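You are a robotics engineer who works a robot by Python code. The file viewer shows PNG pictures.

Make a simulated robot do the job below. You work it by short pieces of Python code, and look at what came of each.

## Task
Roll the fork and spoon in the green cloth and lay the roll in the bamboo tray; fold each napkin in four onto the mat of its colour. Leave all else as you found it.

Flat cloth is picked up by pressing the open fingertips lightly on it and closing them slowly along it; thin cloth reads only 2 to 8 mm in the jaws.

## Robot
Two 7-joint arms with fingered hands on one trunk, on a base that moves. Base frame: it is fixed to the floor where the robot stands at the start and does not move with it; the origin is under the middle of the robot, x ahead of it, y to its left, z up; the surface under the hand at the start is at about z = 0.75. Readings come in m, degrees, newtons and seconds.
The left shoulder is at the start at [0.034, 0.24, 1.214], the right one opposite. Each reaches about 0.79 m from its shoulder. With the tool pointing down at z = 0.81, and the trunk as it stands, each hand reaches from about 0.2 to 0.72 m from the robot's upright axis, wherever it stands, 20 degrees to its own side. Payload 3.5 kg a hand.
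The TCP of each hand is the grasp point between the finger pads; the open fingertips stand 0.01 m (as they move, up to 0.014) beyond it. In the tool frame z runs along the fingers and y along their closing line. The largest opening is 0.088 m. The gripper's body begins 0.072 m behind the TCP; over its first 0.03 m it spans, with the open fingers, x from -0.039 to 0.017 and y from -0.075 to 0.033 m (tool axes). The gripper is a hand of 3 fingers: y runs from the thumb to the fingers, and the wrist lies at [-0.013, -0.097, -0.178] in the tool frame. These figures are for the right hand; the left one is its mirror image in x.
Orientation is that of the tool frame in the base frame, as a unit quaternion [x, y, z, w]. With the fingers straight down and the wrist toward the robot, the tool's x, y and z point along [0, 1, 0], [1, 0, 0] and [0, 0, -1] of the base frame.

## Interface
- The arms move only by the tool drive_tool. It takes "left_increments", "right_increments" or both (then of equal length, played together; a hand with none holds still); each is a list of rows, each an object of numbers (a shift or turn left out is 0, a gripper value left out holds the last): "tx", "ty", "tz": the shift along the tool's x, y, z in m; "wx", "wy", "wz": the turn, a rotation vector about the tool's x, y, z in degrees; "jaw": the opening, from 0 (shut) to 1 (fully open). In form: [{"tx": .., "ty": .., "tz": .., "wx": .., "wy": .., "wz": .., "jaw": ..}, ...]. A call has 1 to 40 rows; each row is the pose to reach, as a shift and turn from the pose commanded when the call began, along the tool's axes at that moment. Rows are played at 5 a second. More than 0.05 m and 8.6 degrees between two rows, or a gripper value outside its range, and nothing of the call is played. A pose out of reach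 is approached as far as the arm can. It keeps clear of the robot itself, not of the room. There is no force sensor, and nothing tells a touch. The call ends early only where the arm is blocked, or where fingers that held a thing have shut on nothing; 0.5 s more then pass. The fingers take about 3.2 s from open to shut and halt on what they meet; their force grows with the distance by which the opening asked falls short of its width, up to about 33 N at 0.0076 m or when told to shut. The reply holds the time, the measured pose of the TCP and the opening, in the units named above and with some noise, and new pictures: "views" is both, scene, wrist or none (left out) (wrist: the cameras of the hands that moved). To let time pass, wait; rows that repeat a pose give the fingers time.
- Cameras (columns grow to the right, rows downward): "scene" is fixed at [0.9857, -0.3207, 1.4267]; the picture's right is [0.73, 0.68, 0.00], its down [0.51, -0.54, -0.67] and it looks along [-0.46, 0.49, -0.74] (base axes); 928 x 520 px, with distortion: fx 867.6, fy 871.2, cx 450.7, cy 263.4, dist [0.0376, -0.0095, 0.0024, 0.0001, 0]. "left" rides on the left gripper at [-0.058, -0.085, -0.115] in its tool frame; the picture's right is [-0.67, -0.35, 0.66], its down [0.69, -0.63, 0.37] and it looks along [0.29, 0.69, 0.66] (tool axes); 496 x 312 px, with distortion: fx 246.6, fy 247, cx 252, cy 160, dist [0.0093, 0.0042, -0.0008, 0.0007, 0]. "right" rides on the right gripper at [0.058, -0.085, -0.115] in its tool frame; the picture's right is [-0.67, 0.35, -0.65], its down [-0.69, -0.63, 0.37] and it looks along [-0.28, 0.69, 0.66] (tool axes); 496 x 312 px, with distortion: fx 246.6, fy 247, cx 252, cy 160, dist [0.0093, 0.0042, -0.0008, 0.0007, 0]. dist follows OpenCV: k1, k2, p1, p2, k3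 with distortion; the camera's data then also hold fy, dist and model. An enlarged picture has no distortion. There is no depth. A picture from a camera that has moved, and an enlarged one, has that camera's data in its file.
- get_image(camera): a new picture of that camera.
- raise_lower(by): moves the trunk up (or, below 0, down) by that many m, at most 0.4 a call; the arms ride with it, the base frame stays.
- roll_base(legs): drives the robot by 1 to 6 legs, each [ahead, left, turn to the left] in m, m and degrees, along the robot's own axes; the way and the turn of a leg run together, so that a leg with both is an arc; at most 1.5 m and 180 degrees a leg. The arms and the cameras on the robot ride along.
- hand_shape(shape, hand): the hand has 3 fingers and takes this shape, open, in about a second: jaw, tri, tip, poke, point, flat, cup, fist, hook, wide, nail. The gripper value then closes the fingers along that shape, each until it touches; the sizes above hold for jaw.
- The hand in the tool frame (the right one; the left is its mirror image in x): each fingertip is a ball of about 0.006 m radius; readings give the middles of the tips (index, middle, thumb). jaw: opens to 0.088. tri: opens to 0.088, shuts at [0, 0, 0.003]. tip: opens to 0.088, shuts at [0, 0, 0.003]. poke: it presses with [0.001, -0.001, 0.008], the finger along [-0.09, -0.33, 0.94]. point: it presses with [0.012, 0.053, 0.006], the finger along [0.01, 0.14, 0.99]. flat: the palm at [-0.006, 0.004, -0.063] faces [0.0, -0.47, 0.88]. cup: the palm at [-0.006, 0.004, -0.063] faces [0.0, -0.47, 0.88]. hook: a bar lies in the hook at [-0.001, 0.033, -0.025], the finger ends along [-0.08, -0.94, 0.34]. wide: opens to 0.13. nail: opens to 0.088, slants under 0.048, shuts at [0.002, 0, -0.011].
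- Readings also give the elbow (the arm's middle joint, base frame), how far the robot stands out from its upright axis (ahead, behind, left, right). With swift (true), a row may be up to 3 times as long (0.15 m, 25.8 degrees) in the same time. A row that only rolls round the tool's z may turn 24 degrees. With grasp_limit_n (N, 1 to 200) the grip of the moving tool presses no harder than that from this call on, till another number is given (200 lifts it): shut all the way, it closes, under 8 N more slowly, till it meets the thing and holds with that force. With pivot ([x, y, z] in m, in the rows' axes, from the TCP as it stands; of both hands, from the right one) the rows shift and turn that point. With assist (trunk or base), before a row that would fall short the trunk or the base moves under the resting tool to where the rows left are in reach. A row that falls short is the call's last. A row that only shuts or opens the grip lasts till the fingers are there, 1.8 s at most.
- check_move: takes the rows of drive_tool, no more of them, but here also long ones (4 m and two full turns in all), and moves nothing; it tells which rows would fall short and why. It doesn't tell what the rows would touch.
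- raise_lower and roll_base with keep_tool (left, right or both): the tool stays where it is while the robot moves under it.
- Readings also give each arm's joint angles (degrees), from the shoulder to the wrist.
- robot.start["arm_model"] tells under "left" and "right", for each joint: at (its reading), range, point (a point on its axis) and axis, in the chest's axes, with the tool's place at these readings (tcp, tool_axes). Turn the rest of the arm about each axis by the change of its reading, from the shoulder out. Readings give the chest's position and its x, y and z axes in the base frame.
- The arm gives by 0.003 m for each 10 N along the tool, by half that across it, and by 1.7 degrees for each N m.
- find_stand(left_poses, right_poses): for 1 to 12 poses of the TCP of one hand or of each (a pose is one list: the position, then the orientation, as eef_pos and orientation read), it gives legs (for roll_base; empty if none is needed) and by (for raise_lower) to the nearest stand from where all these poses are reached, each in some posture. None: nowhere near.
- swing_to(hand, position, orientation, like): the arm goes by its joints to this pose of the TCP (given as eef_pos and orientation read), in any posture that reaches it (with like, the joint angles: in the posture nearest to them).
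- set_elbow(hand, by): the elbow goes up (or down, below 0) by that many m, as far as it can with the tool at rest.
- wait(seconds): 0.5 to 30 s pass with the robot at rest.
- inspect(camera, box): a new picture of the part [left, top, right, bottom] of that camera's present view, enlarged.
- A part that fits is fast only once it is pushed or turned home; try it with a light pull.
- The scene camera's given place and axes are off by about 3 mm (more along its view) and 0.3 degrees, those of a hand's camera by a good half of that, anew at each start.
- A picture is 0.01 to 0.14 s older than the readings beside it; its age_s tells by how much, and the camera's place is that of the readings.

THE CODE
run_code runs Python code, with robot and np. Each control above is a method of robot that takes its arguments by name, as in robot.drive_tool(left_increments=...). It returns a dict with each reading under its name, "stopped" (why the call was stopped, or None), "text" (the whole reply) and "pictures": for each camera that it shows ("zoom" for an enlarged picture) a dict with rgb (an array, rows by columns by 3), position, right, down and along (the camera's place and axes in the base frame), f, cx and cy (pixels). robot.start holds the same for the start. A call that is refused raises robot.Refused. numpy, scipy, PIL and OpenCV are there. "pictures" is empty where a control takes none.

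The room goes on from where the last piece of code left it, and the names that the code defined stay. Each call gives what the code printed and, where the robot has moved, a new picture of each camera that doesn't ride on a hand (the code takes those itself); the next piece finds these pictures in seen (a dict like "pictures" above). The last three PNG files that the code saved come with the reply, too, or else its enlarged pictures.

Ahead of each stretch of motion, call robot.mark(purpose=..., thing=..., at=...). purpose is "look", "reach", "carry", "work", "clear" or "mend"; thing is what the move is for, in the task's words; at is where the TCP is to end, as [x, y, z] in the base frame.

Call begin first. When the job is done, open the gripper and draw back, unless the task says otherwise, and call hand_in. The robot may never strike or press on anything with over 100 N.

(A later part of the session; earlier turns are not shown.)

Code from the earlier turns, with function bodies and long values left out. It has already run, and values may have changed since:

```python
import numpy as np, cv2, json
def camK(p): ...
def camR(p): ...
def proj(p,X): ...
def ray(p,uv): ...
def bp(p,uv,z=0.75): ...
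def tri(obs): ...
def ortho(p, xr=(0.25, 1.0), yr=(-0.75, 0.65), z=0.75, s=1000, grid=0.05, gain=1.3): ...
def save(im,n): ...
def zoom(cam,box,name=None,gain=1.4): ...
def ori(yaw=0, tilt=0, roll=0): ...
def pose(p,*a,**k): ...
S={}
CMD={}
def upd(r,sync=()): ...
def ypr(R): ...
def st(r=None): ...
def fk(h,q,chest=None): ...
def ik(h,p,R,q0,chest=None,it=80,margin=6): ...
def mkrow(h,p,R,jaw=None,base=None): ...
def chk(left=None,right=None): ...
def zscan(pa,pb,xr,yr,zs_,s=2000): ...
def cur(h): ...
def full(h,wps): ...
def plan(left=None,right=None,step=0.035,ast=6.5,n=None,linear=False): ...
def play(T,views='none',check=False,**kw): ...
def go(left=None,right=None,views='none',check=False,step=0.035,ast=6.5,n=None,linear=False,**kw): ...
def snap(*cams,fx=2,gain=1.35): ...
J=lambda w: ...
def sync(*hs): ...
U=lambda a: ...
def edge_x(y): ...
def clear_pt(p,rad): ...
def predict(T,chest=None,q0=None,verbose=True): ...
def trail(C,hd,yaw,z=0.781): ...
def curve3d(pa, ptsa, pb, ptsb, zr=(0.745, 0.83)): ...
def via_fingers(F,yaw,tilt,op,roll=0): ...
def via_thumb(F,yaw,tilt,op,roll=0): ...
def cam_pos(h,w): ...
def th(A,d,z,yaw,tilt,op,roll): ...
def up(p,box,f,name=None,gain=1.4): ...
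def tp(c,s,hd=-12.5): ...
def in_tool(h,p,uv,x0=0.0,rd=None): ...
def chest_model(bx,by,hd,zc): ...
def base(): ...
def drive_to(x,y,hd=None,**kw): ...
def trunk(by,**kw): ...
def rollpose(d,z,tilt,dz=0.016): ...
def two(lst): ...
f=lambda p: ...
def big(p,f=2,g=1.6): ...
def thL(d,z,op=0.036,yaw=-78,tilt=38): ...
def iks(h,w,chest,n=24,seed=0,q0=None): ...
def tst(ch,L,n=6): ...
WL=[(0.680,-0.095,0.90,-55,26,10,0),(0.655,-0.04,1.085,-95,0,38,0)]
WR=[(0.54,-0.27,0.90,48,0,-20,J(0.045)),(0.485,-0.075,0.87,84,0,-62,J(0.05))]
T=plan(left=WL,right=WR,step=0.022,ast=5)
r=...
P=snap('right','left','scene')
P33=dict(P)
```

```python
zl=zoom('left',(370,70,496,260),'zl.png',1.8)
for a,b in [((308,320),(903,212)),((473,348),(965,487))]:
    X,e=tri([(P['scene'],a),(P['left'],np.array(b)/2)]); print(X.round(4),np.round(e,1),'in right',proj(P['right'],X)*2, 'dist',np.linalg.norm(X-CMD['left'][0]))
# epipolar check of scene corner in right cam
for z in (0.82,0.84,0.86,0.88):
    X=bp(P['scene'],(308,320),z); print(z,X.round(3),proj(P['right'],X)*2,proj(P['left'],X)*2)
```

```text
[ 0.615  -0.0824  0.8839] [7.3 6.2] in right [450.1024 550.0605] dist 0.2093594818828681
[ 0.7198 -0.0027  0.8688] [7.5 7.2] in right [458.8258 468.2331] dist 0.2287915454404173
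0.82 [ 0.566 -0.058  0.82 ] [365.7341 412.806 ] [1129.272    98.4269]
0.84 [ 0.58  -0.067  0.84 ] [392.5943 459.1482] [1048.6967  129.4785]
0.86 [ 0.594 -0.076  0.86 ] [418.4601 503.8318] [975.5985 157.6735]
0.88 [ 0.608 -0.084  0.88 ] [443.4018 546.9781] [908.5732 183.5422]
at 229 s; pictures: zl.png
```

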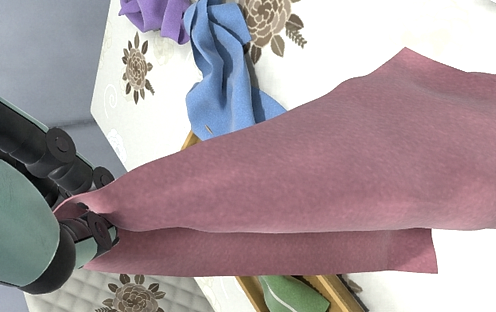

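```python
zs=zoom('scene',(280,230,380,340),'zs.png',2.2)
zr=zoom('right',(190,175,280,290),'zr.png',2.2)
zl=zoom('left',(400,80,496,160),'zl.png',1.8)
print(S['time_s'])
```

```text
225.9
at 229 s; pictures: zs.png, zr.png, zl.png
```

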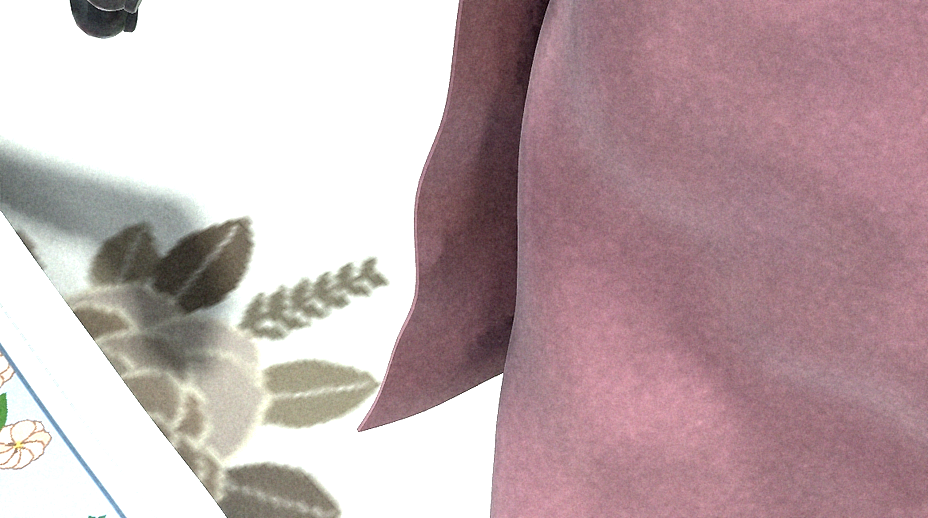

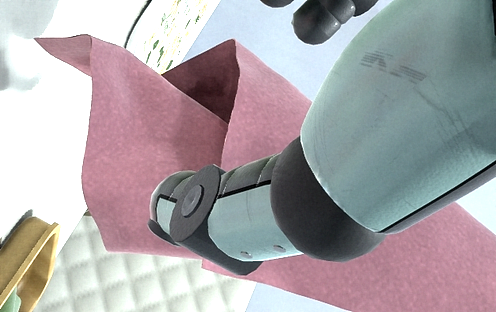

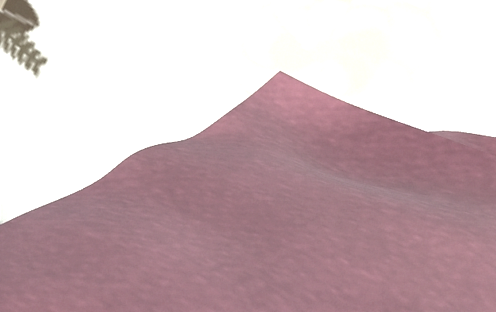

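```python
A,e=tri([(zs,(358,431)),(zr,(201,268)),(zl,(280,71))]); print(A,e)
print(tri([(zr,(201,268)),(zl,(280,71))]),tri([(zs,(358,431)),(zr,(201,268))]))
print('A-D edge')
curve3d(zl,[(330,95),(380,113),(430,131)],zr,[(201,268),(210,215),(221,165),(228,125),(238,90),(239,65),(235,40)],zr=(0.8,0.92))
curve3d(zs,[(400,419),(450,398),(500,374)],zr,[(201,268),(210,215),(221,165),(228,125),(238,90),(239,65),(235,40)],zr=(0.8,0.92))
print('A-B edge')
curve3d(zs,[(385,370),(415,300),(416,200),(440,125),(458,10)],zr,[(201,268),(260,280),(290,290),(350,311)],zr=(0.86,0.99))
```

```text
[ 0.611  -0.0849  0.8783] [18.132884479334162, 4.568212352652927, 11.451842709458568]
(array([ 0.6139, -0.0847,  0.8767]), [0.4171755522284343, 0.7160473756973118]) (array([ 0.6072, -0.0854,  0.8772]), [6.230342584148429, 3.1014940766093106])
A-D edge
(330, 95) [ 0.6156 -0.0734  0.8735] 0.4
(380, 113) [ 0.616  -0.0635  0.8705] 0.1
(430, 131) [ 0.6164 -0.054   0.868 ] 0.4
(400, 419) [ 0.6074 -0.0761  0.8735] 0.1
(450, 398) [ 0.6081 -0.0658  0.8705] 0.4
(500, 374) [ 0.6088 -0.0552  0.868 ] 0.4
A-B edge
(385, 370) [ 0.6124 -0.0805  0.895 ] 0.5
(415, 300) [ 0.6178 -0.0759  0.9135] 0.2
(416, 200) [ 0.6179 -0.0726  0.9355] 2.4
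(440, 125) [ 0.6151 -0.0637  0.944 ] 35.2
(458, 10) [ 0.6089 -0.0526  0.9575] 83.3
at 229 s; pictures: none, as the robot has not moved
```

```python
WL=[(0.635,-0.04,1.085,-137,0,36,0)]
WR=[(0.525,-0.092,0.915,133,0,-68,J(0.04))]
T=plan(left=WL,right=WR,step=0.015,ast=4); predict(T); r=play(T,check=True)
if 'every row is in reach' in r['text']:
    robot.mark(purpose='reach',thing='pink napkin',at=list(WR[-1][:3]))
    r=play(T); st(r)
    import time; time.sleep(2.5)
    P=snap('right','left','scene'); P34=dict(P)
```

```text
left min clear 0.259 row 4 elb [0.432 0.264 1.075] ikerr 0.0000 elbow angle 83..103 qend [  74.   49.  -25.   83.  145. -109.  -59.] elb end [0.446 0.242 1.086]
right min clear 0.128 row 0 elb [ 0.343 -0.453  0.944] ikerr 0.0000 elbow angle 110..125 qend [ 83.  49. -89. 110.   1.   9.  -7.] elb end [ 0.376 -0.522  1.096]
every row is in reach | rows 13
left [ 0.6344 -0.0404  1.0867] ytr [-136.8    0.1   35.8] w 0.0002 err mm [-0.6 -0.4  1.7] elb [0.443, 0.244, 1.09] q [74.2, 49.6, -25.0, 83.6, 145.4, -109.0, -58.1]
right [ 0.5244 -0.0913  0.9149] ytr [133.4  -0.6 -68. ] w 0.0401 err mm [-0.6  0.7 -0.1] elb [0.373, -0.522, 1.098] q [82.8, 49.5, -89.5, 111.0, 0.9, 7.6, -6.9]
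t 231.5 base [0.0698, -0.1126, -6.5] chest [0.0923, -0.1143, 1.1263] trunk [-0.204, 0.25]
at 233 s; pictures: scene, right.png, left.png
```

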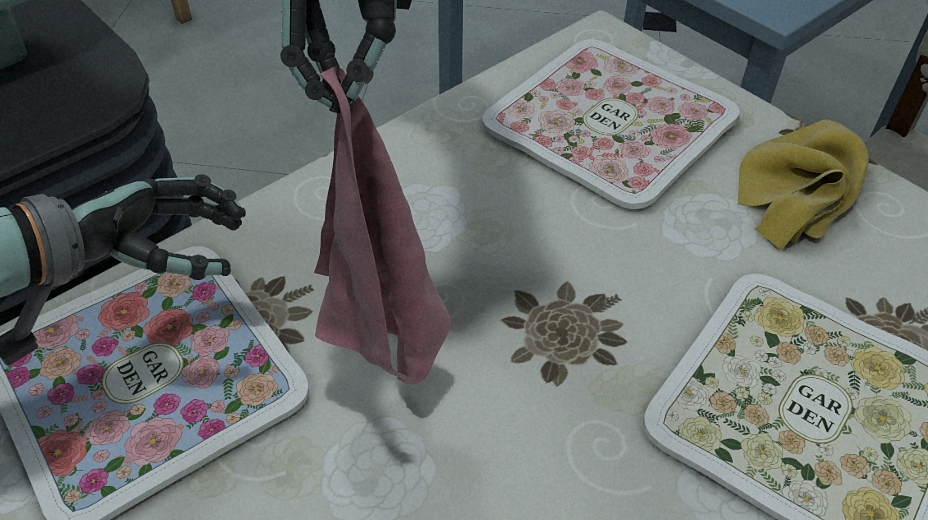

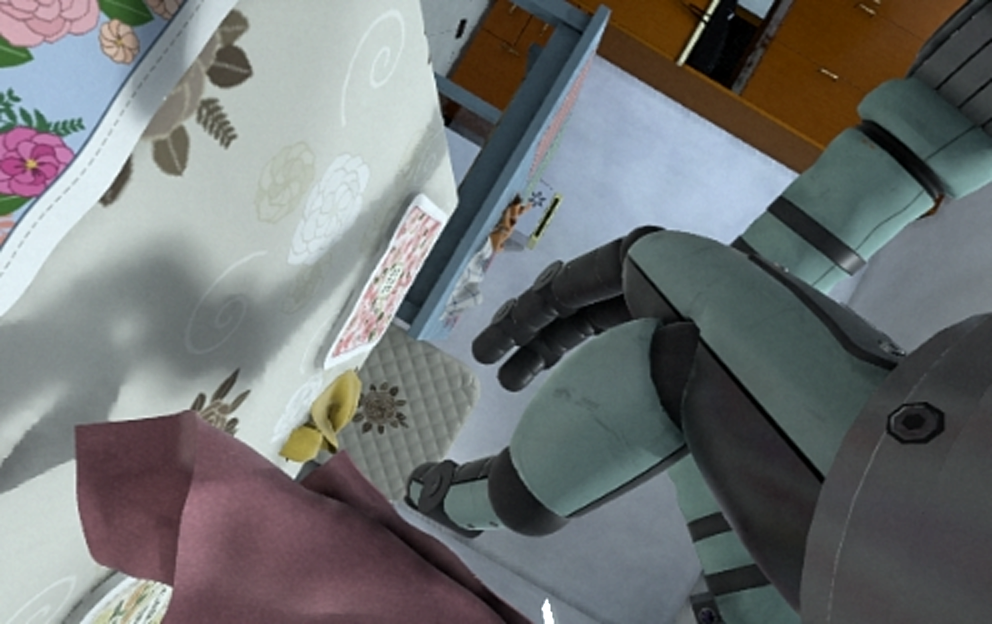

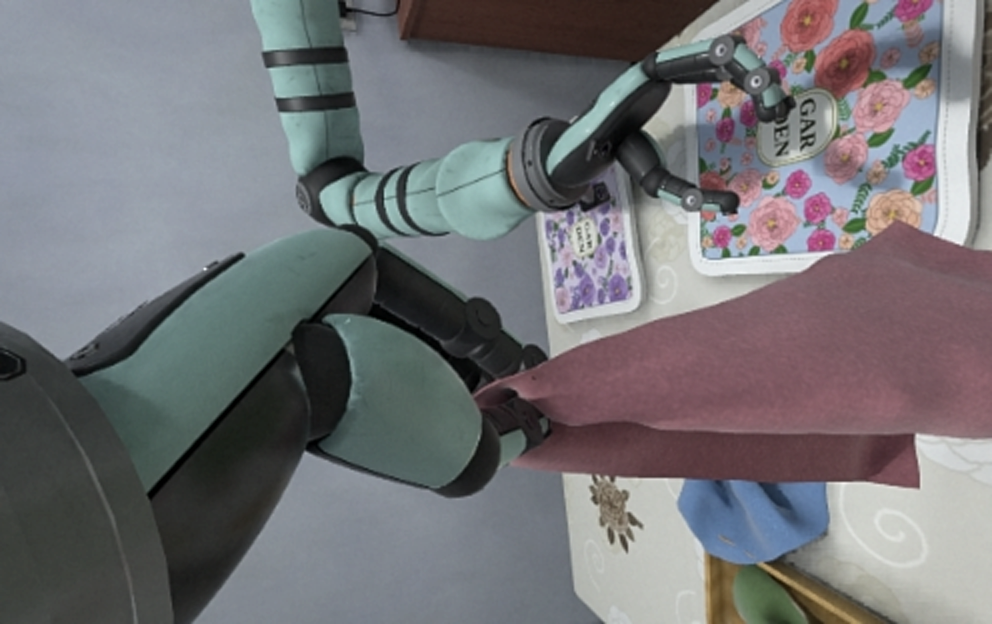

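```python
zs=zoom('scene',(190,170,460,400),'zs.png',2.0)
zr=zoom('right',(110,190,270,312),'zr.png',2.2)
P=snap('right','left','scene')
print(tri([(P['scene'],(315,273)),(P['left'],(448.5,111.5))]))
print(tri([(P['scene'],(315,273)),(P['right'],(171,226))]))
print(tri([(P['left'],(448.5,111.5)),(P['right'],(171,226))]))
print(tri([(P['scene'],(317,338)),(P['right'],(96,205))]))
save(np.clip(zs['rgb']*2.0,0,255).astype(np.uint8),'zs.png');save(np.clip(zr['rgb']*2.2,0,255).astype(np.uint8),'zr.png')
```

```text
(array([ 0.5775, -0.0473,  0.8808]), [3.4592651240900065, 3.311731672964285])
(array([ 0.5751, -0.0485,  0.8787]), [2.3782590429727484, 2.676110613529928])
(array([ 0.5786, -0.047 ,  0.8771]), [1.1227391208534825, 1.3556805981595734])
(array([ 0.5859, -0.0646,  0.8222]), [3.2066785139262106, 4.579049341992817])
at 233 s; pictures: left.png, zs.png, zr.png
```

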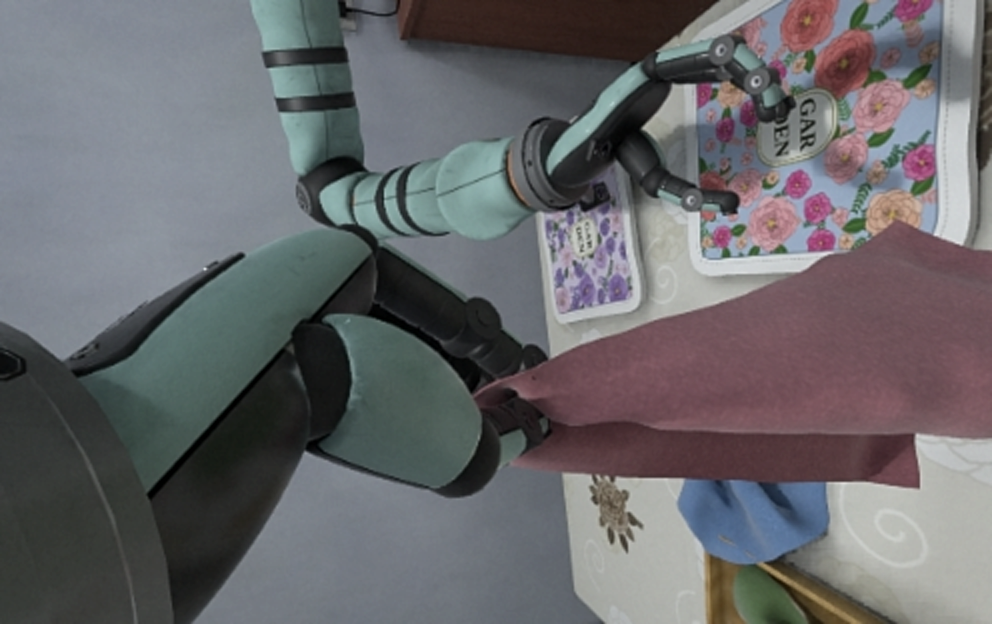

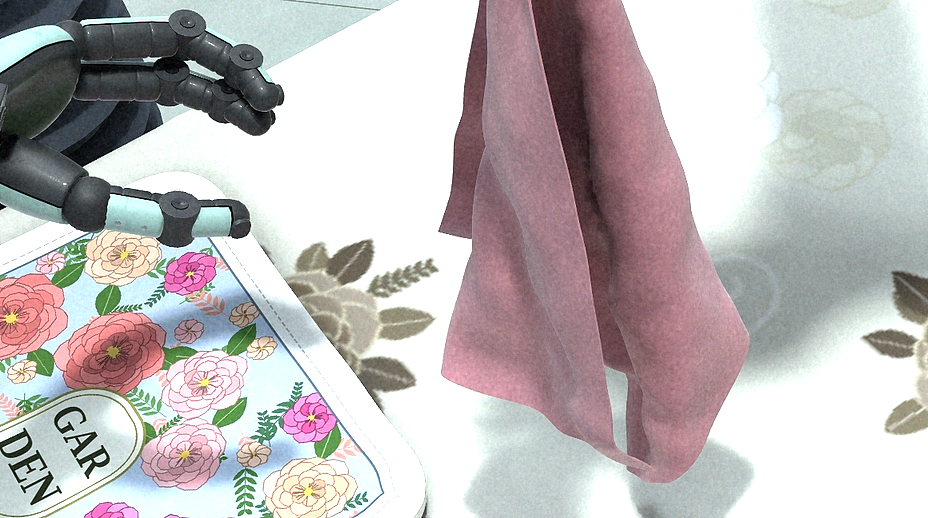

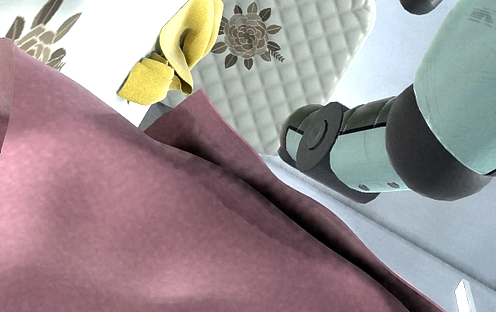

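```python
Rr=ori(135,0,-70); zt_=Rr.apply([0,0,1]); yt_=Rr.apply([0,1,0])
G=np.array([0.595,-0.034,0.890])+0.008*yt_
WR=[(*(G-0.04*zt_),135,0,-70,J(0.03)),(*G,135,0,-70,J(0.03))]
robot.mark(purpose='reach',thing='pink napkin',at=list(G))
r=go(right=WR,step=0.012); st(r)
P=snap('right','left','scene'); P35=dict(P)
zs=zoom('scene',(240,190,420,330),'zs.png',2.0)
```

```text
left [ 0.634  -0.0396  1.0863] ytr [-136.8    0.1   35.9] w 0.0002 err mm [-1.   0.4  1.3] elb [0.442, 0.245, 1.089] q [74.1, 49.7, -25.0, 83.8, 145.3, -108.8, -58.0]
right [ 0.5879 -0.0275  0.8893] ytr [135.1  -0.3 -70. ] w 0.0305 err mm [-1.4  0.8 -0.7] elb [0.405, -0.445, 1.068] q [83.2, 32.6, -88.6, 86.1, -2.7, 19.1, -10.2]
t 235.4 base [0.0698, -0.1126, -6.5] chest [0.0923, -0.1139, 1.1263] trunk [-0.204, 0.25]
at 237 s; pictures: scene, right.png, left.png, zs.png
```

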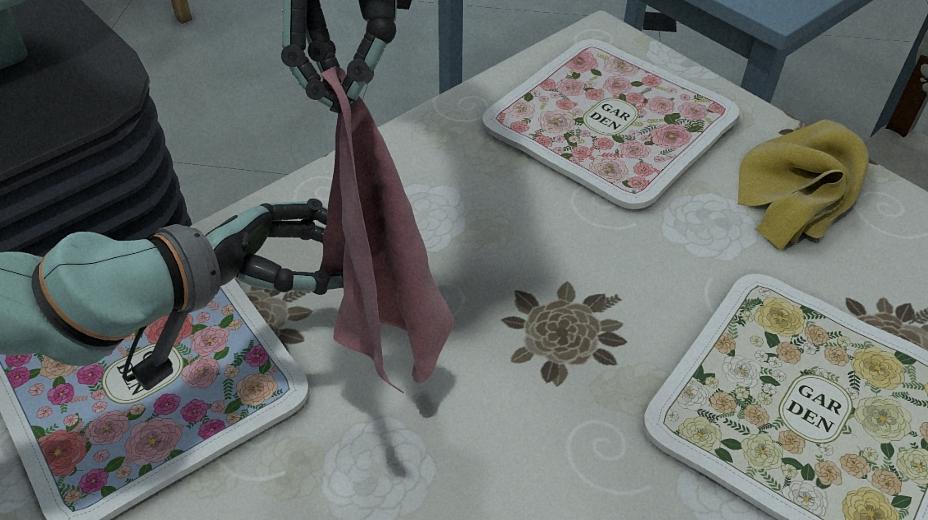

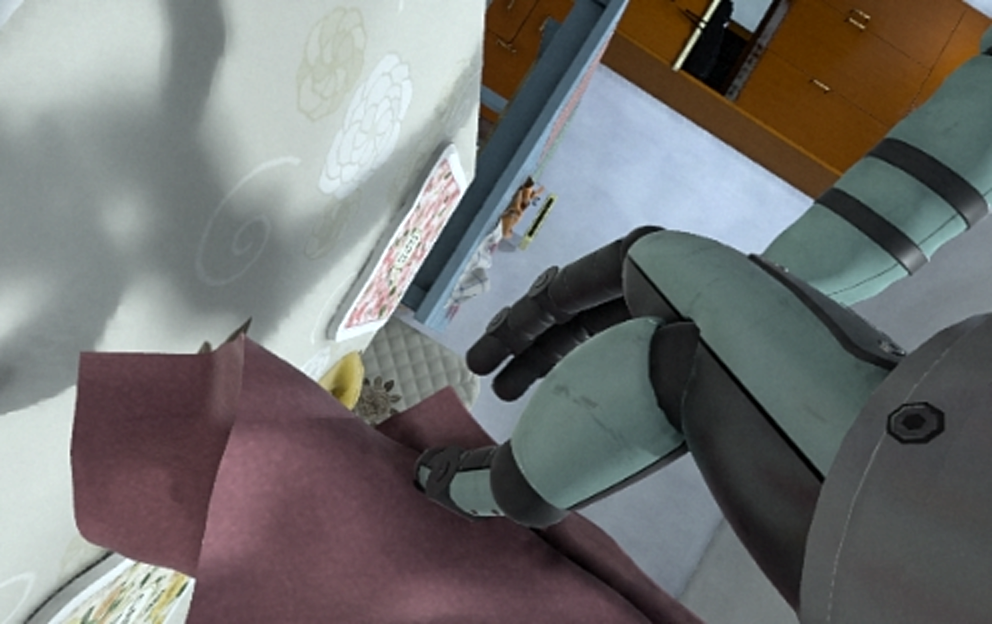

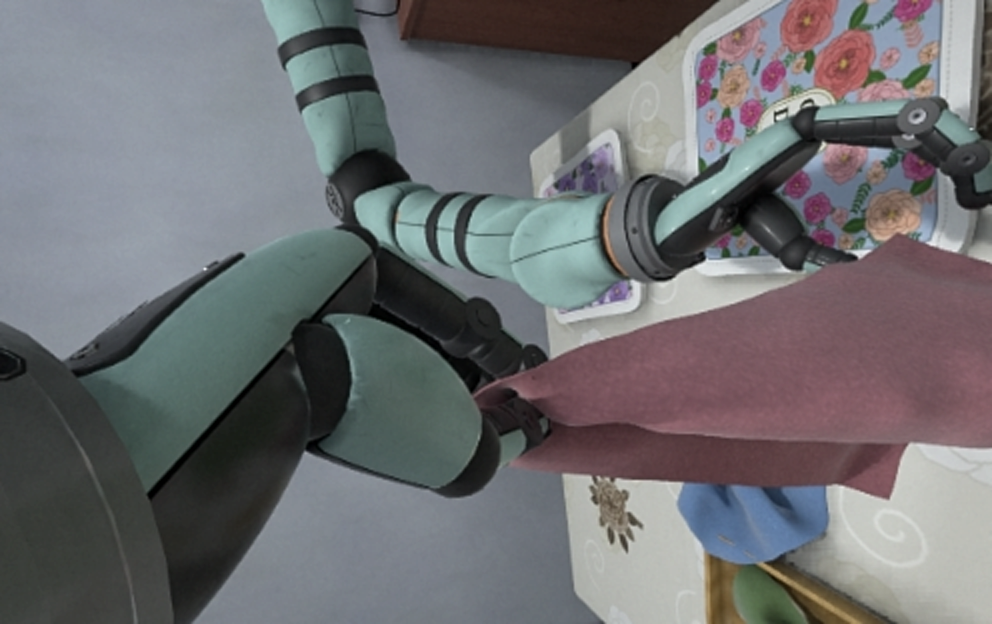

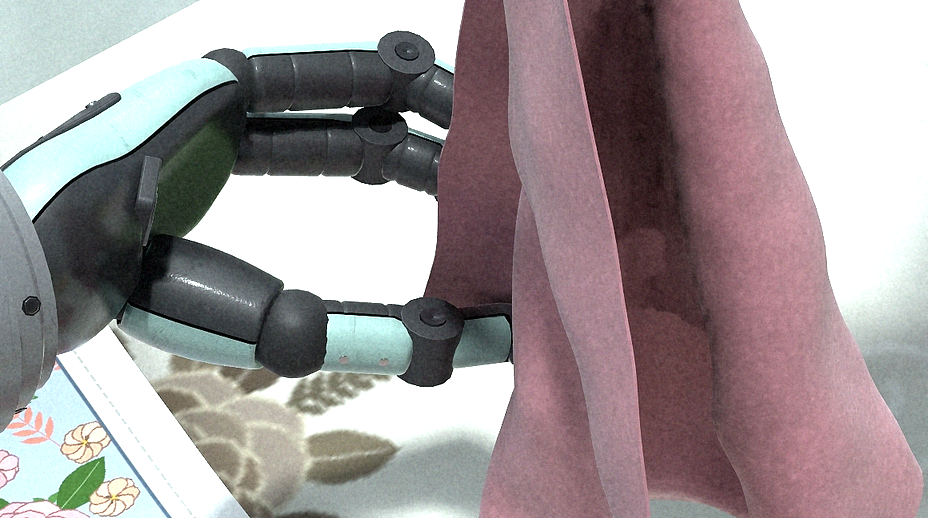

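```python
A,e=tri([(P['left'],(449,117)),(P['right'],(224.5,192.5))]); Rr=CMD['right'][1]
print(A,e,'in tool',Rr.inv().apply(A-np.array(S['right_eef_pos'])))
a=Rr.inv().apply(A-np.array(S['right_eef_pos']))
```

```text
[ 0.5836 -0.0482  0.8758] [0.9884404546543459, 1.8160536738025053] in tool [ 0.0187 -0.0117 -0.012 ]
at 237 s; pictures: none, as the robot has not moved
```

```python
G2=G+0.004*zt_-0.006*yt_
r=go(right=[(*G2,135,0,-70,J(0.012)),(*G2,135,0,-70,0),(*G2,135,0,-70,0)],n=[4,3,2],grasp_limit_n=15); st(r)
P=snap('right','left','scene'); P36=dict(P)
zs=zoom('scene',(240,190,420,330),'zs.png',2.0)
```

```text
left [ 0.634  -0.0396  1.0862] ytr [-136.8    0.1   35.9] w 0.0002 err mm [-1.   0.4  1.2] elb [0.442, 0.245, 1.089] q [74.1, 49.7, -25.0, 83.8, 145.3, -108.8, -58.0]
right [ 0.5951 -0.0295  0.888 ] ytr [135.2  -0.4 -70. ] w 0.0018 err mm [-1.1  0.4 -0.6] elb [0.406, -0.443, 1.068] q [83.4, 32.2, -88.7, 84.1, -3.2, 20.9, -10.6]
t 240.4 base [0.0698, -0.1126, -6.5] chest [0.0923, -0.1139, 1.1263] trunk [-0.204, 0.25]
at 241 s; pictures: scene, right.png, left.png, zs.png
```

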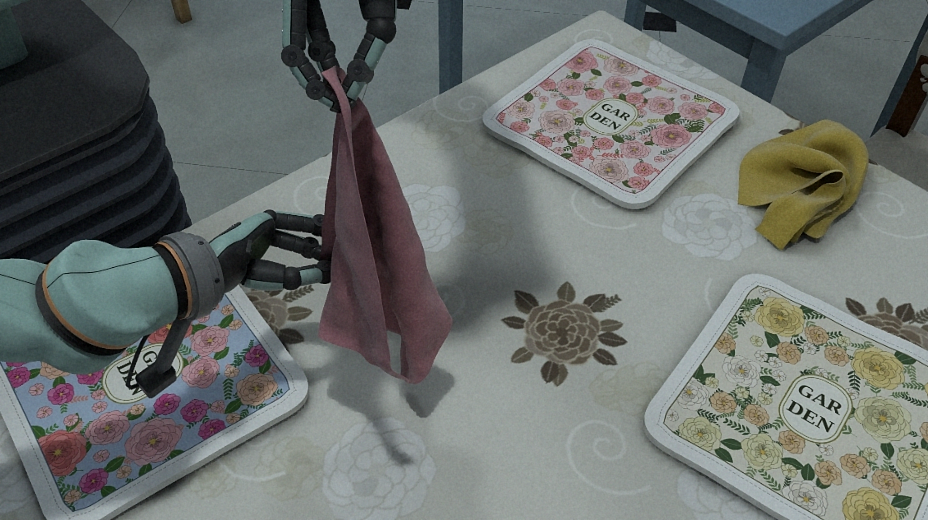

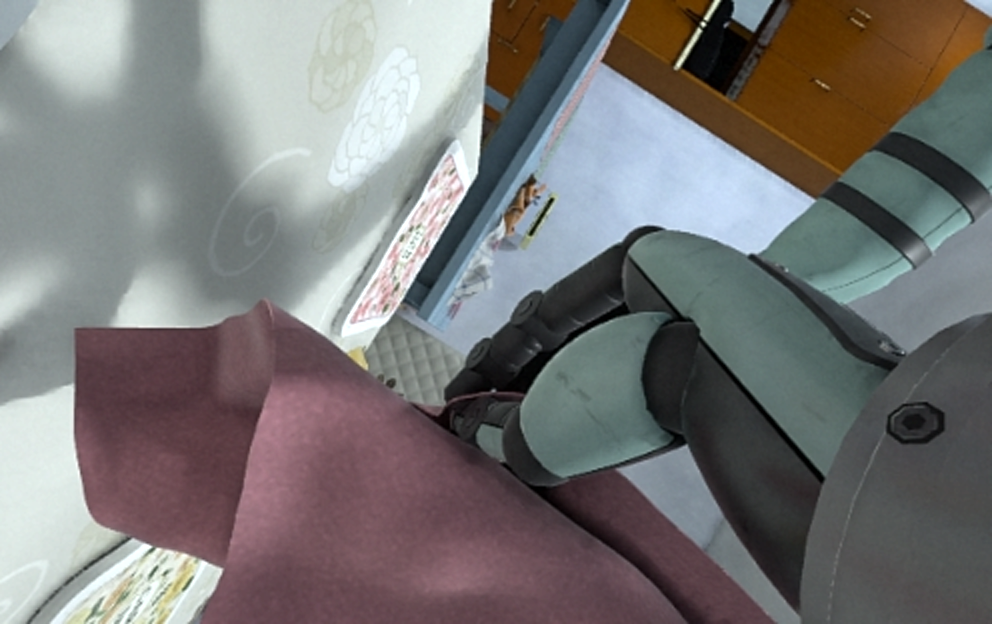

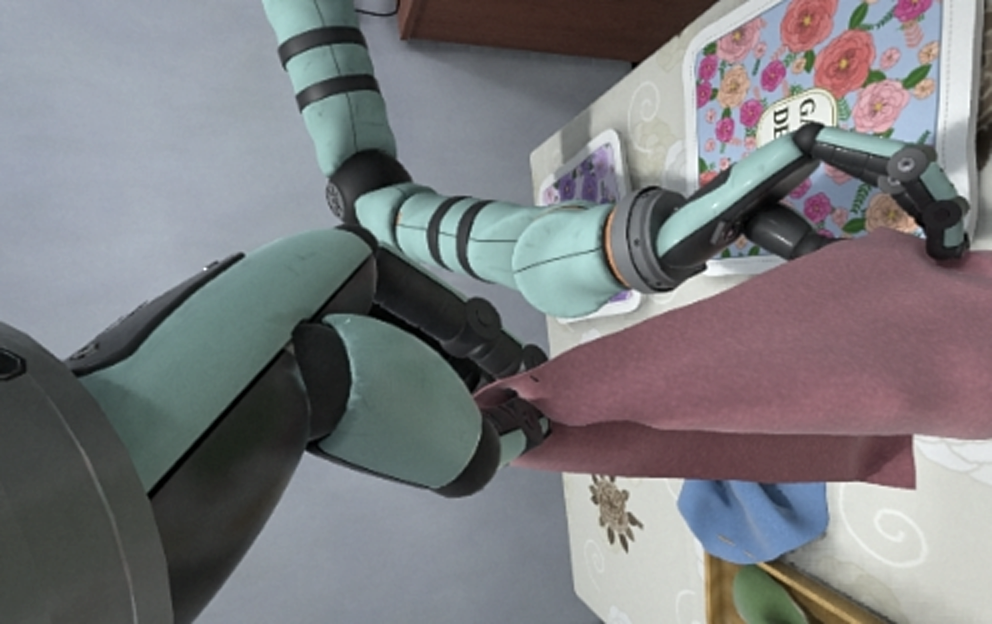

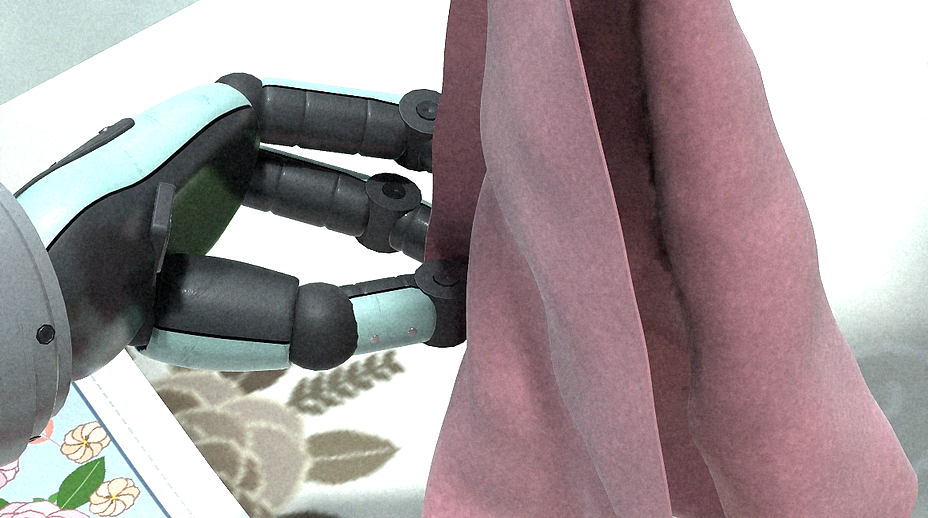

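```python
print(robot.start['text'][:1500] if 'text' in robot.start else robot.start.keys())
zr=zoom('right',(170,0,400,180),'zr.png',1.6)
zs=zoom('scene',(380,0,928,140),'zs.png',1.8)
for uv in [(450,90),(450,0),(180,20),(790,55),(755,95),(650,10)]:
    print(uv,[bp(P['scene'],uv,z).round(2) for z in (0,0.3,0.5,0.72)])
```

```text
time_s: 0.0
left_eef_pos: [0.3774, 0.1473, 0.8831]
left_orientation: [0.708, 0.706, 0.0, -0.001]
left_gripper_width: 0.0877
left_shape: jaw
left_fingertips: [[-0.0045, 0.0488, 0.0015], [0.0088, 0.0499, 0.0034], [0.0007, -0.05, 0.0015]]
left_joint angles: [7.5, 16.1, -25.4, 130.4, 35.3, -115.2, 69.3]
left_elbow: [0.079, 0.31, 0.923]
right_eef_pos: [0.3722, -0.1594, 0.8805]
right_orientation: [0.707, 0.707, -0.001, 0.001]
right_gripper_width: 0.0876
right_shape: jaw
right_fingertips: [[0.0052, 0.049, 0.0028], [-0.0087, 0.0504, 0.0026], [0.0004, -0.05, 0.0013]]
right_joint angles: [-2.3, -8.2, -11.5, 131.1, 21.2, -108.0, 37.2]
right_elbow: [0.027, -0.192, 0.915]
trunk travel left (down, up): [-0.291, 0.164]
robot x, y, heading: [-0.0042, 0.0019, -0.1]
stands out: [0.44, 0.23, 0.38, 0.3]
chest position: [-0.0068, 0.0004, 1.2154]
chest axes: [[0.9973, 0.0, -0.0735], [0.0, 1.0, -0.0003], [0.0735, 0.0003, 0.9973]]
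(450, 90) [array([-0.32,  1.07,  0.  ]), array([-0.05,  0.78,  0.3 ]), array([0.14, 0.58, 0.5 ]), array([0.34, 0.37, 0.72])]
(450, 0) [array([-0.62,  1.39,  0.  ]), array([-0.29,  1.03,  0.3 ]), array([-0.06,  0.79,  0.5 ]), array([0.19, 0.53, 0.72])]
(180, 20) [array([-1.13,  0.77,  0.  ]), array([-0.68,  0.54,  0.3 ]), array([-0.39,  0.39,  0.5 ]), array([-0.06,  0.22,  0.72])]
(790, 55) [array([0.27, 1.83, 0.  ]), array([0.42, 1.38, 0.3 ]), array([0.52, 1.08, 0.5 ]), array([0.63, 0.75, 0.72])]
(755, 95) [array([0.29, 1.61, 0.  ]), array([0.43, 1.2 , 0.3 ]), array([0.53, 0.93, 0.5 ]), array([0.64, 0.63, 0.72])]
(650, 10) [array([-0.15,  1.76,  0.  ]), array([0.09, 1.32, 0.3 ]), array([0.25, 1.03, 0.5 ]), array([0.42, 0.71, 0.72])]
at 241 s; pictures: zr.png, zs.png
```

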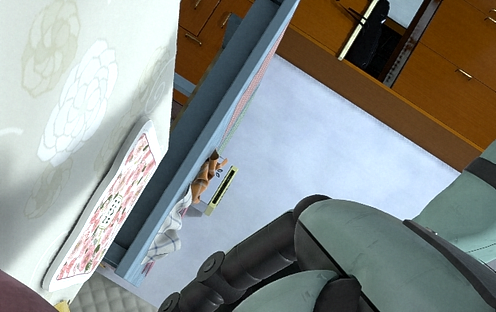

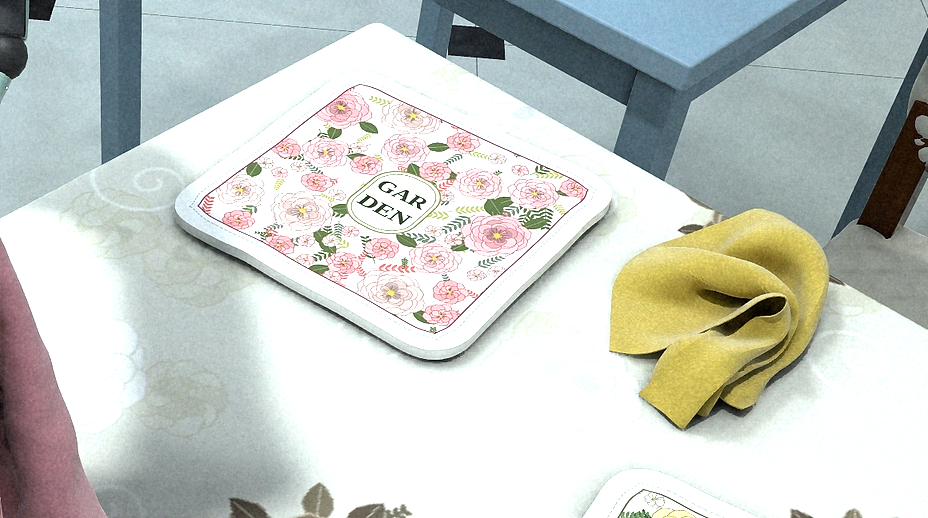

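```python
X,e=tri([(P34['scene'],(790,57)),(P34['right'],(420/2,338/2))]); print(X,e)
X2,e=tri([(P34['right'],(420/2,338/2)),(P35['right'],(437/2,330/2)),(P33['right'],(613/2,40/2))]); print(X2,e)
for z in (X[2],):
    print('edge in scene',bp(P34['scene'],(700,3),z),bp(P34['scene'],(870,0),z))
    print('other corner from right cam',[bp(P34['right'],(607/2,8/2),z+d) for d in(0,)])
v=ray(P34['right'],(607/2,8/2))[0]; c=np.array(P34['right']['position']); print(c,v,[ (c+v*(y-c[1])/v[1]).round(3) for y in (0.6,0.7,0.8,0.9)])
v=ray(P34['right'],(450/2,88/2))[0]; print([ (c+v*(y-c[1])/v[1]).round(3) for y in (0.6,0.7,0.8,0.9)])
```

```text
[0.6528 0.652  0.7909] [10.669269627058991, 3.7165908118777353]
[0.6406 0.6304 0.8063] [1.1523258698247327, 4.7238193957319785, 3.992019774643841]
edge in scene [0.5183 0.6661 0.7909] [0.6802 0.8247 0.7909]
other corner from right cam [array([-0.058 ,  0.7167,  0.7909])]
[ 0.488  -0.2413  0.9042] [-0.4926  0.8642 -0.1022] [array([0.008, 0.6  , 0.805]), array([-0.049,  0.7  ,  0.793]), array([-0.106,  0.8  ,  0.781]), array([-0.163,  0.9  ,  0.769])]
[array([0.246, 0.6  , 0.644]), array([0.217, 0.7  , 0.613]), array([0.188, 0.8  , 0.582]), array([0.16 , 0.9  , 0.551])]
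at 241 s; pictures: none, as the robot has not moved
```

```python
def rel(x,y,b=None):
    bx,by,bh=b or base(); return np.array([bx,by])+x*U(bh)+y*U(bh+90)
pl=rel(0.548,0.045); pr=rel(0.347,0.045)
WL=[(0.63,-0.08,1.075,-116,0,22,0),(*pl,1.03,-96.5,0,5,0)]
WR=[(0.492,-0.088,0.94,108,0,-42,0),(*pr,1.03,83.5,0,-5,0)]
T=plan(left=WL,right=WR,step=0.02,ast=5); print(np.linalg.norm(T['left'][:,:3]-T['right'][:,:3],axis=1).round(3))
predict(T); r=play(T,check=True)
if 'every row is in reach' in r['text']:
    robot.mark(purpose='work',thing='pink napkin',at=list(WR[-1][:3]))
    r=play(T); st(r)
    P=snap('right','left','scene'); P37=dict(P)
```

```text
[0.199 0.197 0.196 0.195 0.194 0.194 0.194 0.193 0.193 0.192 0.192 0.191
 0.191 0.192 0.194 0.197 0.201]
left min clear 0.273 row 0 elb [0.447 0.242 1.089] ikerr 0.0003 elbow angle 83..87 qend [ 84.  42. -46.  83. 126. -93.  -8.] elb end [0.47  0.186 1.111]
right min clear 0.170 row 0 elb [ 0.408 -0.456  1.082] ikerr 0.0003 elbow angle 92..128 qend [ 138.   50. -108.  125.  122.  -25.    5.] elb end [ 0.338 -0.448  1.342]
every row is in reach | rows 17
left [ 0.6182 -0.1305  1.0313] ytr [-96.7   0.1   5.1] w 0.0 err mm [-1.2 -0.6  1.3] elb [0.466, 0.187, 1.114] q [84.7, 42.1, -46.0, 83.2, 126.0, -93.1, -8.3]
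right [ 0.4186 -0.1069  1.0283] ytr [83.5 -0.2 -4.9] w 0.0013 err mm [-1.1  0.3 -1.7] elb [0.335, -0.449, 1.341] q [137.3, 49.8, -107.2, 125.4, 120.3, -26.4, 7.5]
t 245.1 base [0.0698, -0.1126, -6.5] chest [0.0919, -0.1144, 1.1263] trunk [-0.204, 0.25]
at 246 s; pictures: scene, right.png, left.png
```

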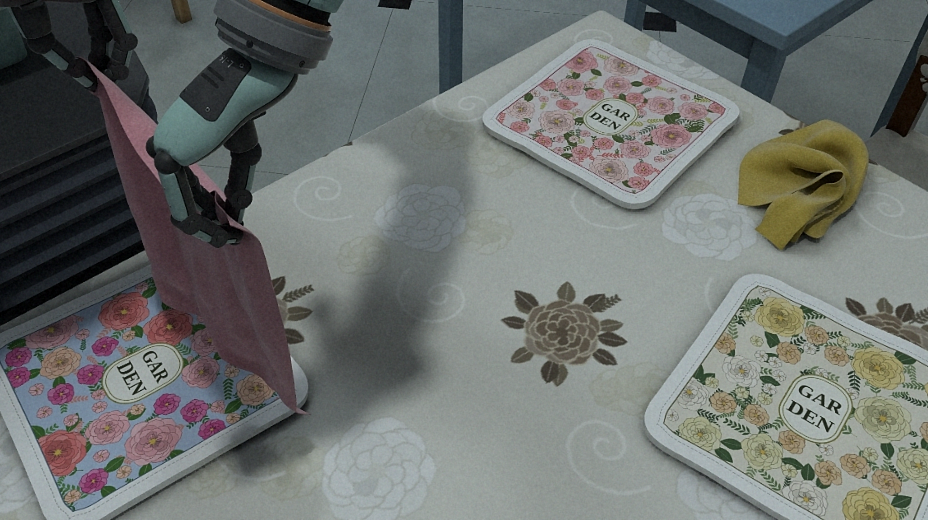

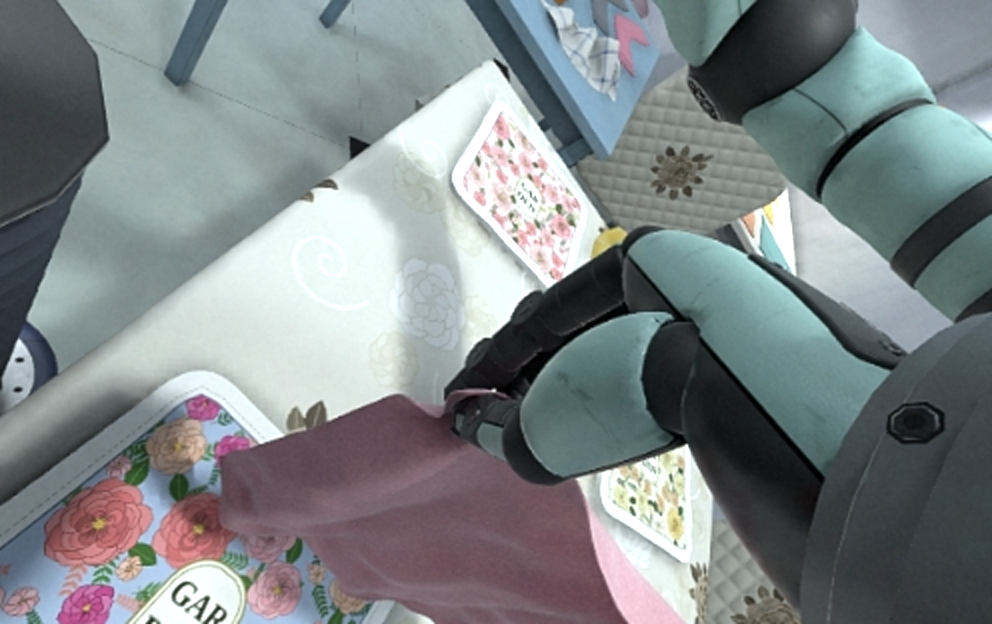

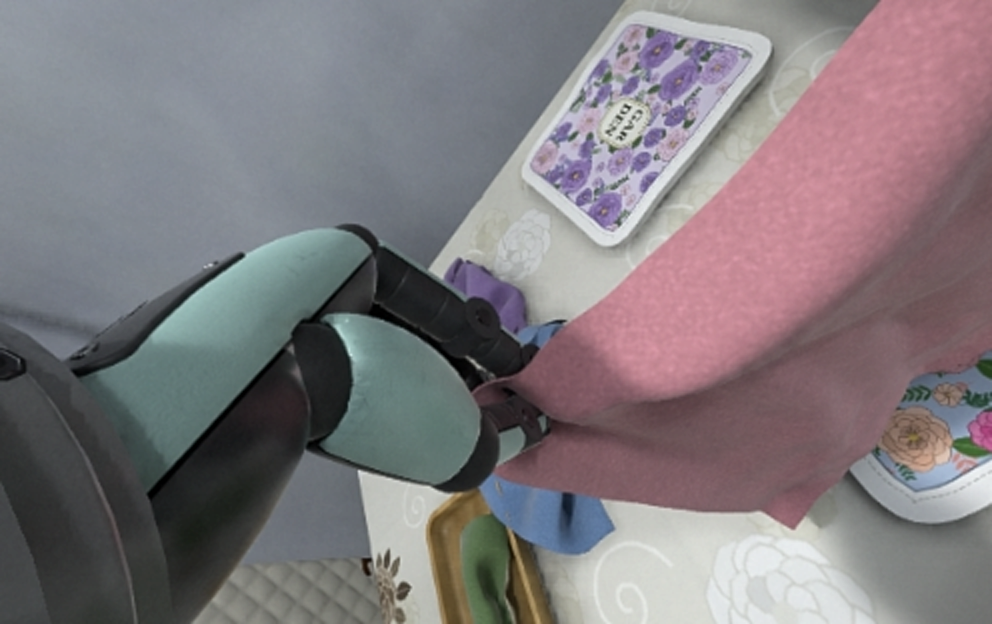

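```python
print('far bottom',tri([(P['scene'],(303,413)),(P['left'],(795/2,528/2))]))
print('near bottom',tri([(P['scene'],(163,300)),(P['right'],(222/2,460/2))]))
print('leg',bp(P['right'],(89,41),0))
zt=zoom('scene',(40,20,320,280),'zt.png',1.8)
save(ortho(P['scene'],(0.3,0.75),(0.15,0.68),z=0.759,s=1700),'o.png')
for uv in [(340,148),(400,118),(500,67),(560,35),(598,13)]: print('edge',bp(P['scene'],uv,0.75).round(4))
for uv in [(100,380),(200,310),(300,205),(400,130),(480,66)]: print('edge r',bp(P['right'],np.array(uv)/2,0.75).round(4))
```

```text
far bottom (array([ 0.6313, -0.1152,  0.8063]), [5.932109852372725, 4.746164472822066])
near bottom (array([ 0.4135, -0.1054,  0.7775]), [14.208169669656575, 12.269065235014715])
leg [-0.0275  0.7681  0.    ]
edge [0.3476 0.1673 0.75  ]
edge [0.3595 0.2557 0.75  ]
edge [0.3802 0.4198 0.75  ]
edge [0.392  0.5313 0.75  ]
edge [0.3974 0.6104 0.75  ]
edge r [ 0.3318 -0.0802  0.75  ]
edge r [ 0.3443 -0.0057  0.75  ]
edge r [0.3427 0.1305 0.75  ]
edge r [0.3629 0.314  0.75  ]
edge r [0.3862 0.5643 0.75  ]
at 246 s; pictures: zt.png, o.png
```

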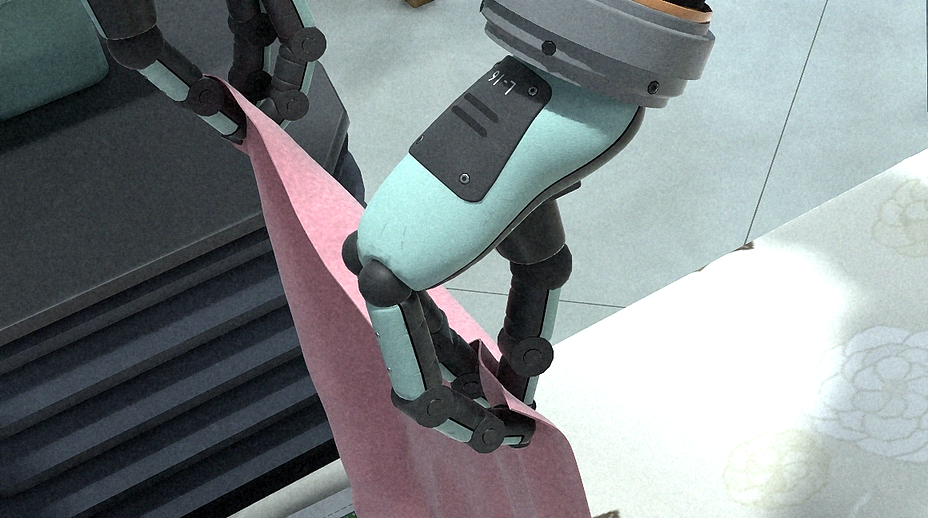

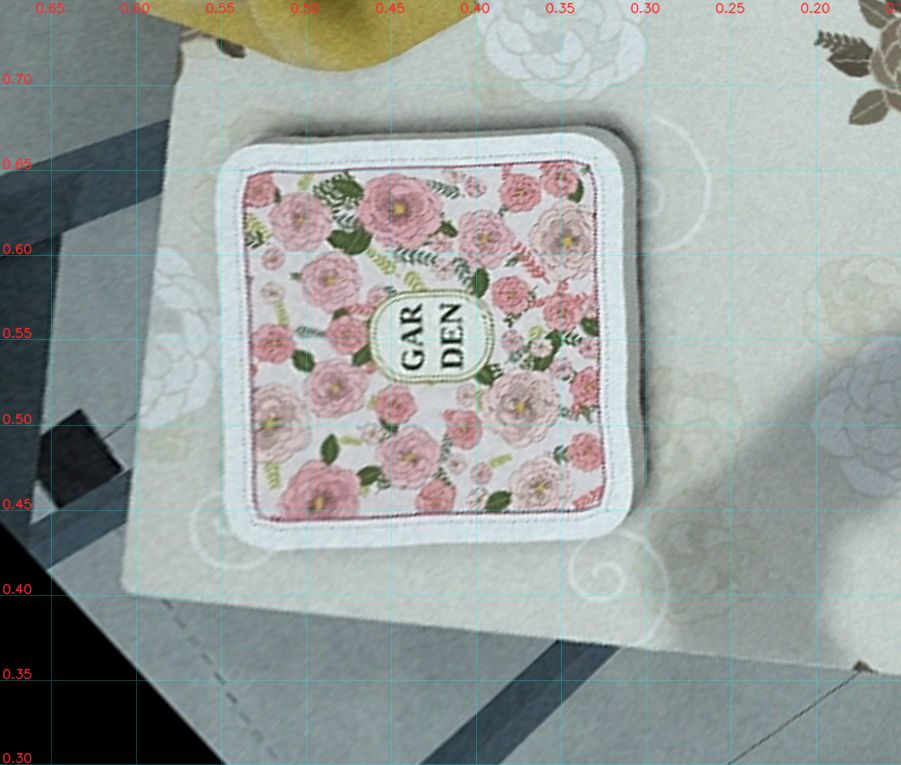

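```python
def c3(pa,ptsa,pb,ptsb,dr=(0.03,0.5)):
    B=np.array(ptsb,float); t=np.linspace(0,len(B)-1,600); Bd=np.c_[np.interp(t,range(len(B)),B[:,0]),np.interp(t,range(len(B)),B[:,1])]
    out=[]
    for uv in ptsa:
        v=ray(pa,uv)[0]; X=np.array(pa['position'])+np.arange(*dr,0.0005)[:,None]*v; q=proj(pb,X)
        d=np.nan_to_num(np.linalg.norm(q[:,None]-Bd[None],axis=2),nan=999).min(1); i=d.argmin(); print(np.round(uv),X[i].round(4),round(d[i],1)); out.append(X[i])
    return np.array(out)
X=c3(P['left'],np.array([(520,375),(560,330),(600,303),(700,210),(800,100),(878,2)])/2,zt,[(220,78),(290,140),(365,207),(445,287),(495,358),(480,342)])
print(S['left_eef_pos'],S['right_eef_pos'])
for uv in [(220,78),(480,342),(500,405),(535,408),(570,440)]:
    v=ray(zt,uv)[0]; c=np.array(zt['position']); n=np.r_[U(83.5),0]; print(uv,(c+v*((np.array(S['left_eef_pos'])-c)@n)/(v@n)).round(4))
```

```text
[260. 188.] [ 0.6067 -0.1289  1.0447] 0.1
[280. 165.] [ 0.5884 -0.1251  1.0469] 0.3
[300. 152.] [ 0.5763 -0.1215  1.045 ] 0.4
[350. 105.] [ 0.5449 -0.1166  1.0428] 0.5
[400.  50.] [ 0.5162 -0.1136  1.0433] 0.5
[439.   1.] [ 0.4957 -0.1128  1.0446] 0.4
[0.6182, -0.1305, 1.0313] [0.4186, -0.1069, 1.0283]
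(220, 78) [ 0.4087 -0.1066  1.0429]
(480, 342) [ 0.6002 -0.1285  1.0457]
(500, 405) [ 0.6026 -0.1287  1.019 ]
(535, 408) [ 0.6314 -0.132   1.0401]
(570, 440) [ 0.6524 -0.1344  1.0426]
at 246 s; pictures: none, as the robot has not moved
```

```python
robot.mark(purpose='carry',thing='pink napkin',at=[0.37,0.34,1.03])
r=drive_to(0.023,0.285,1.7); st(r)
time.sleep(1.5)
P=snap('right','left','scene'); P38=dict(P); print(cur('left'),cur('right'))
```

```text
left [0.5629 0.3479 1.0315] ytr [-87.9   0.1   5. ] w 0.0 err mm [0. 0. 0.] elb [0.365, 0.638, 1.114] q [84.7, 42.1, -45.9, 83.2, 126.0, -93.1, -8.3]
right [0.3618 0.3406 1.0284] ytr [92.2 -0.3 -5. ] w 0.0012 err mm [0. 0. 0.] elb [0.331, -0.011, 1.341] q [137.3, 49.8, -107.2, 125.4, 120.2, -26.4, 7.6]
t 249.3 base [0.0156, 0.281, 2.6] chest [0.0402, 0.2834, 1.1264] trunk [-0.204, 0.25]
[  0.5629   0.3479   1.0315 -87.9315   0.0911   5.0422   0.    ] [ 0.3618  0.3406  1.0284 92.1935 -0.3259 -5.0376  0.    ]
at 252 s; pictures: scene, right.png, left.png
```

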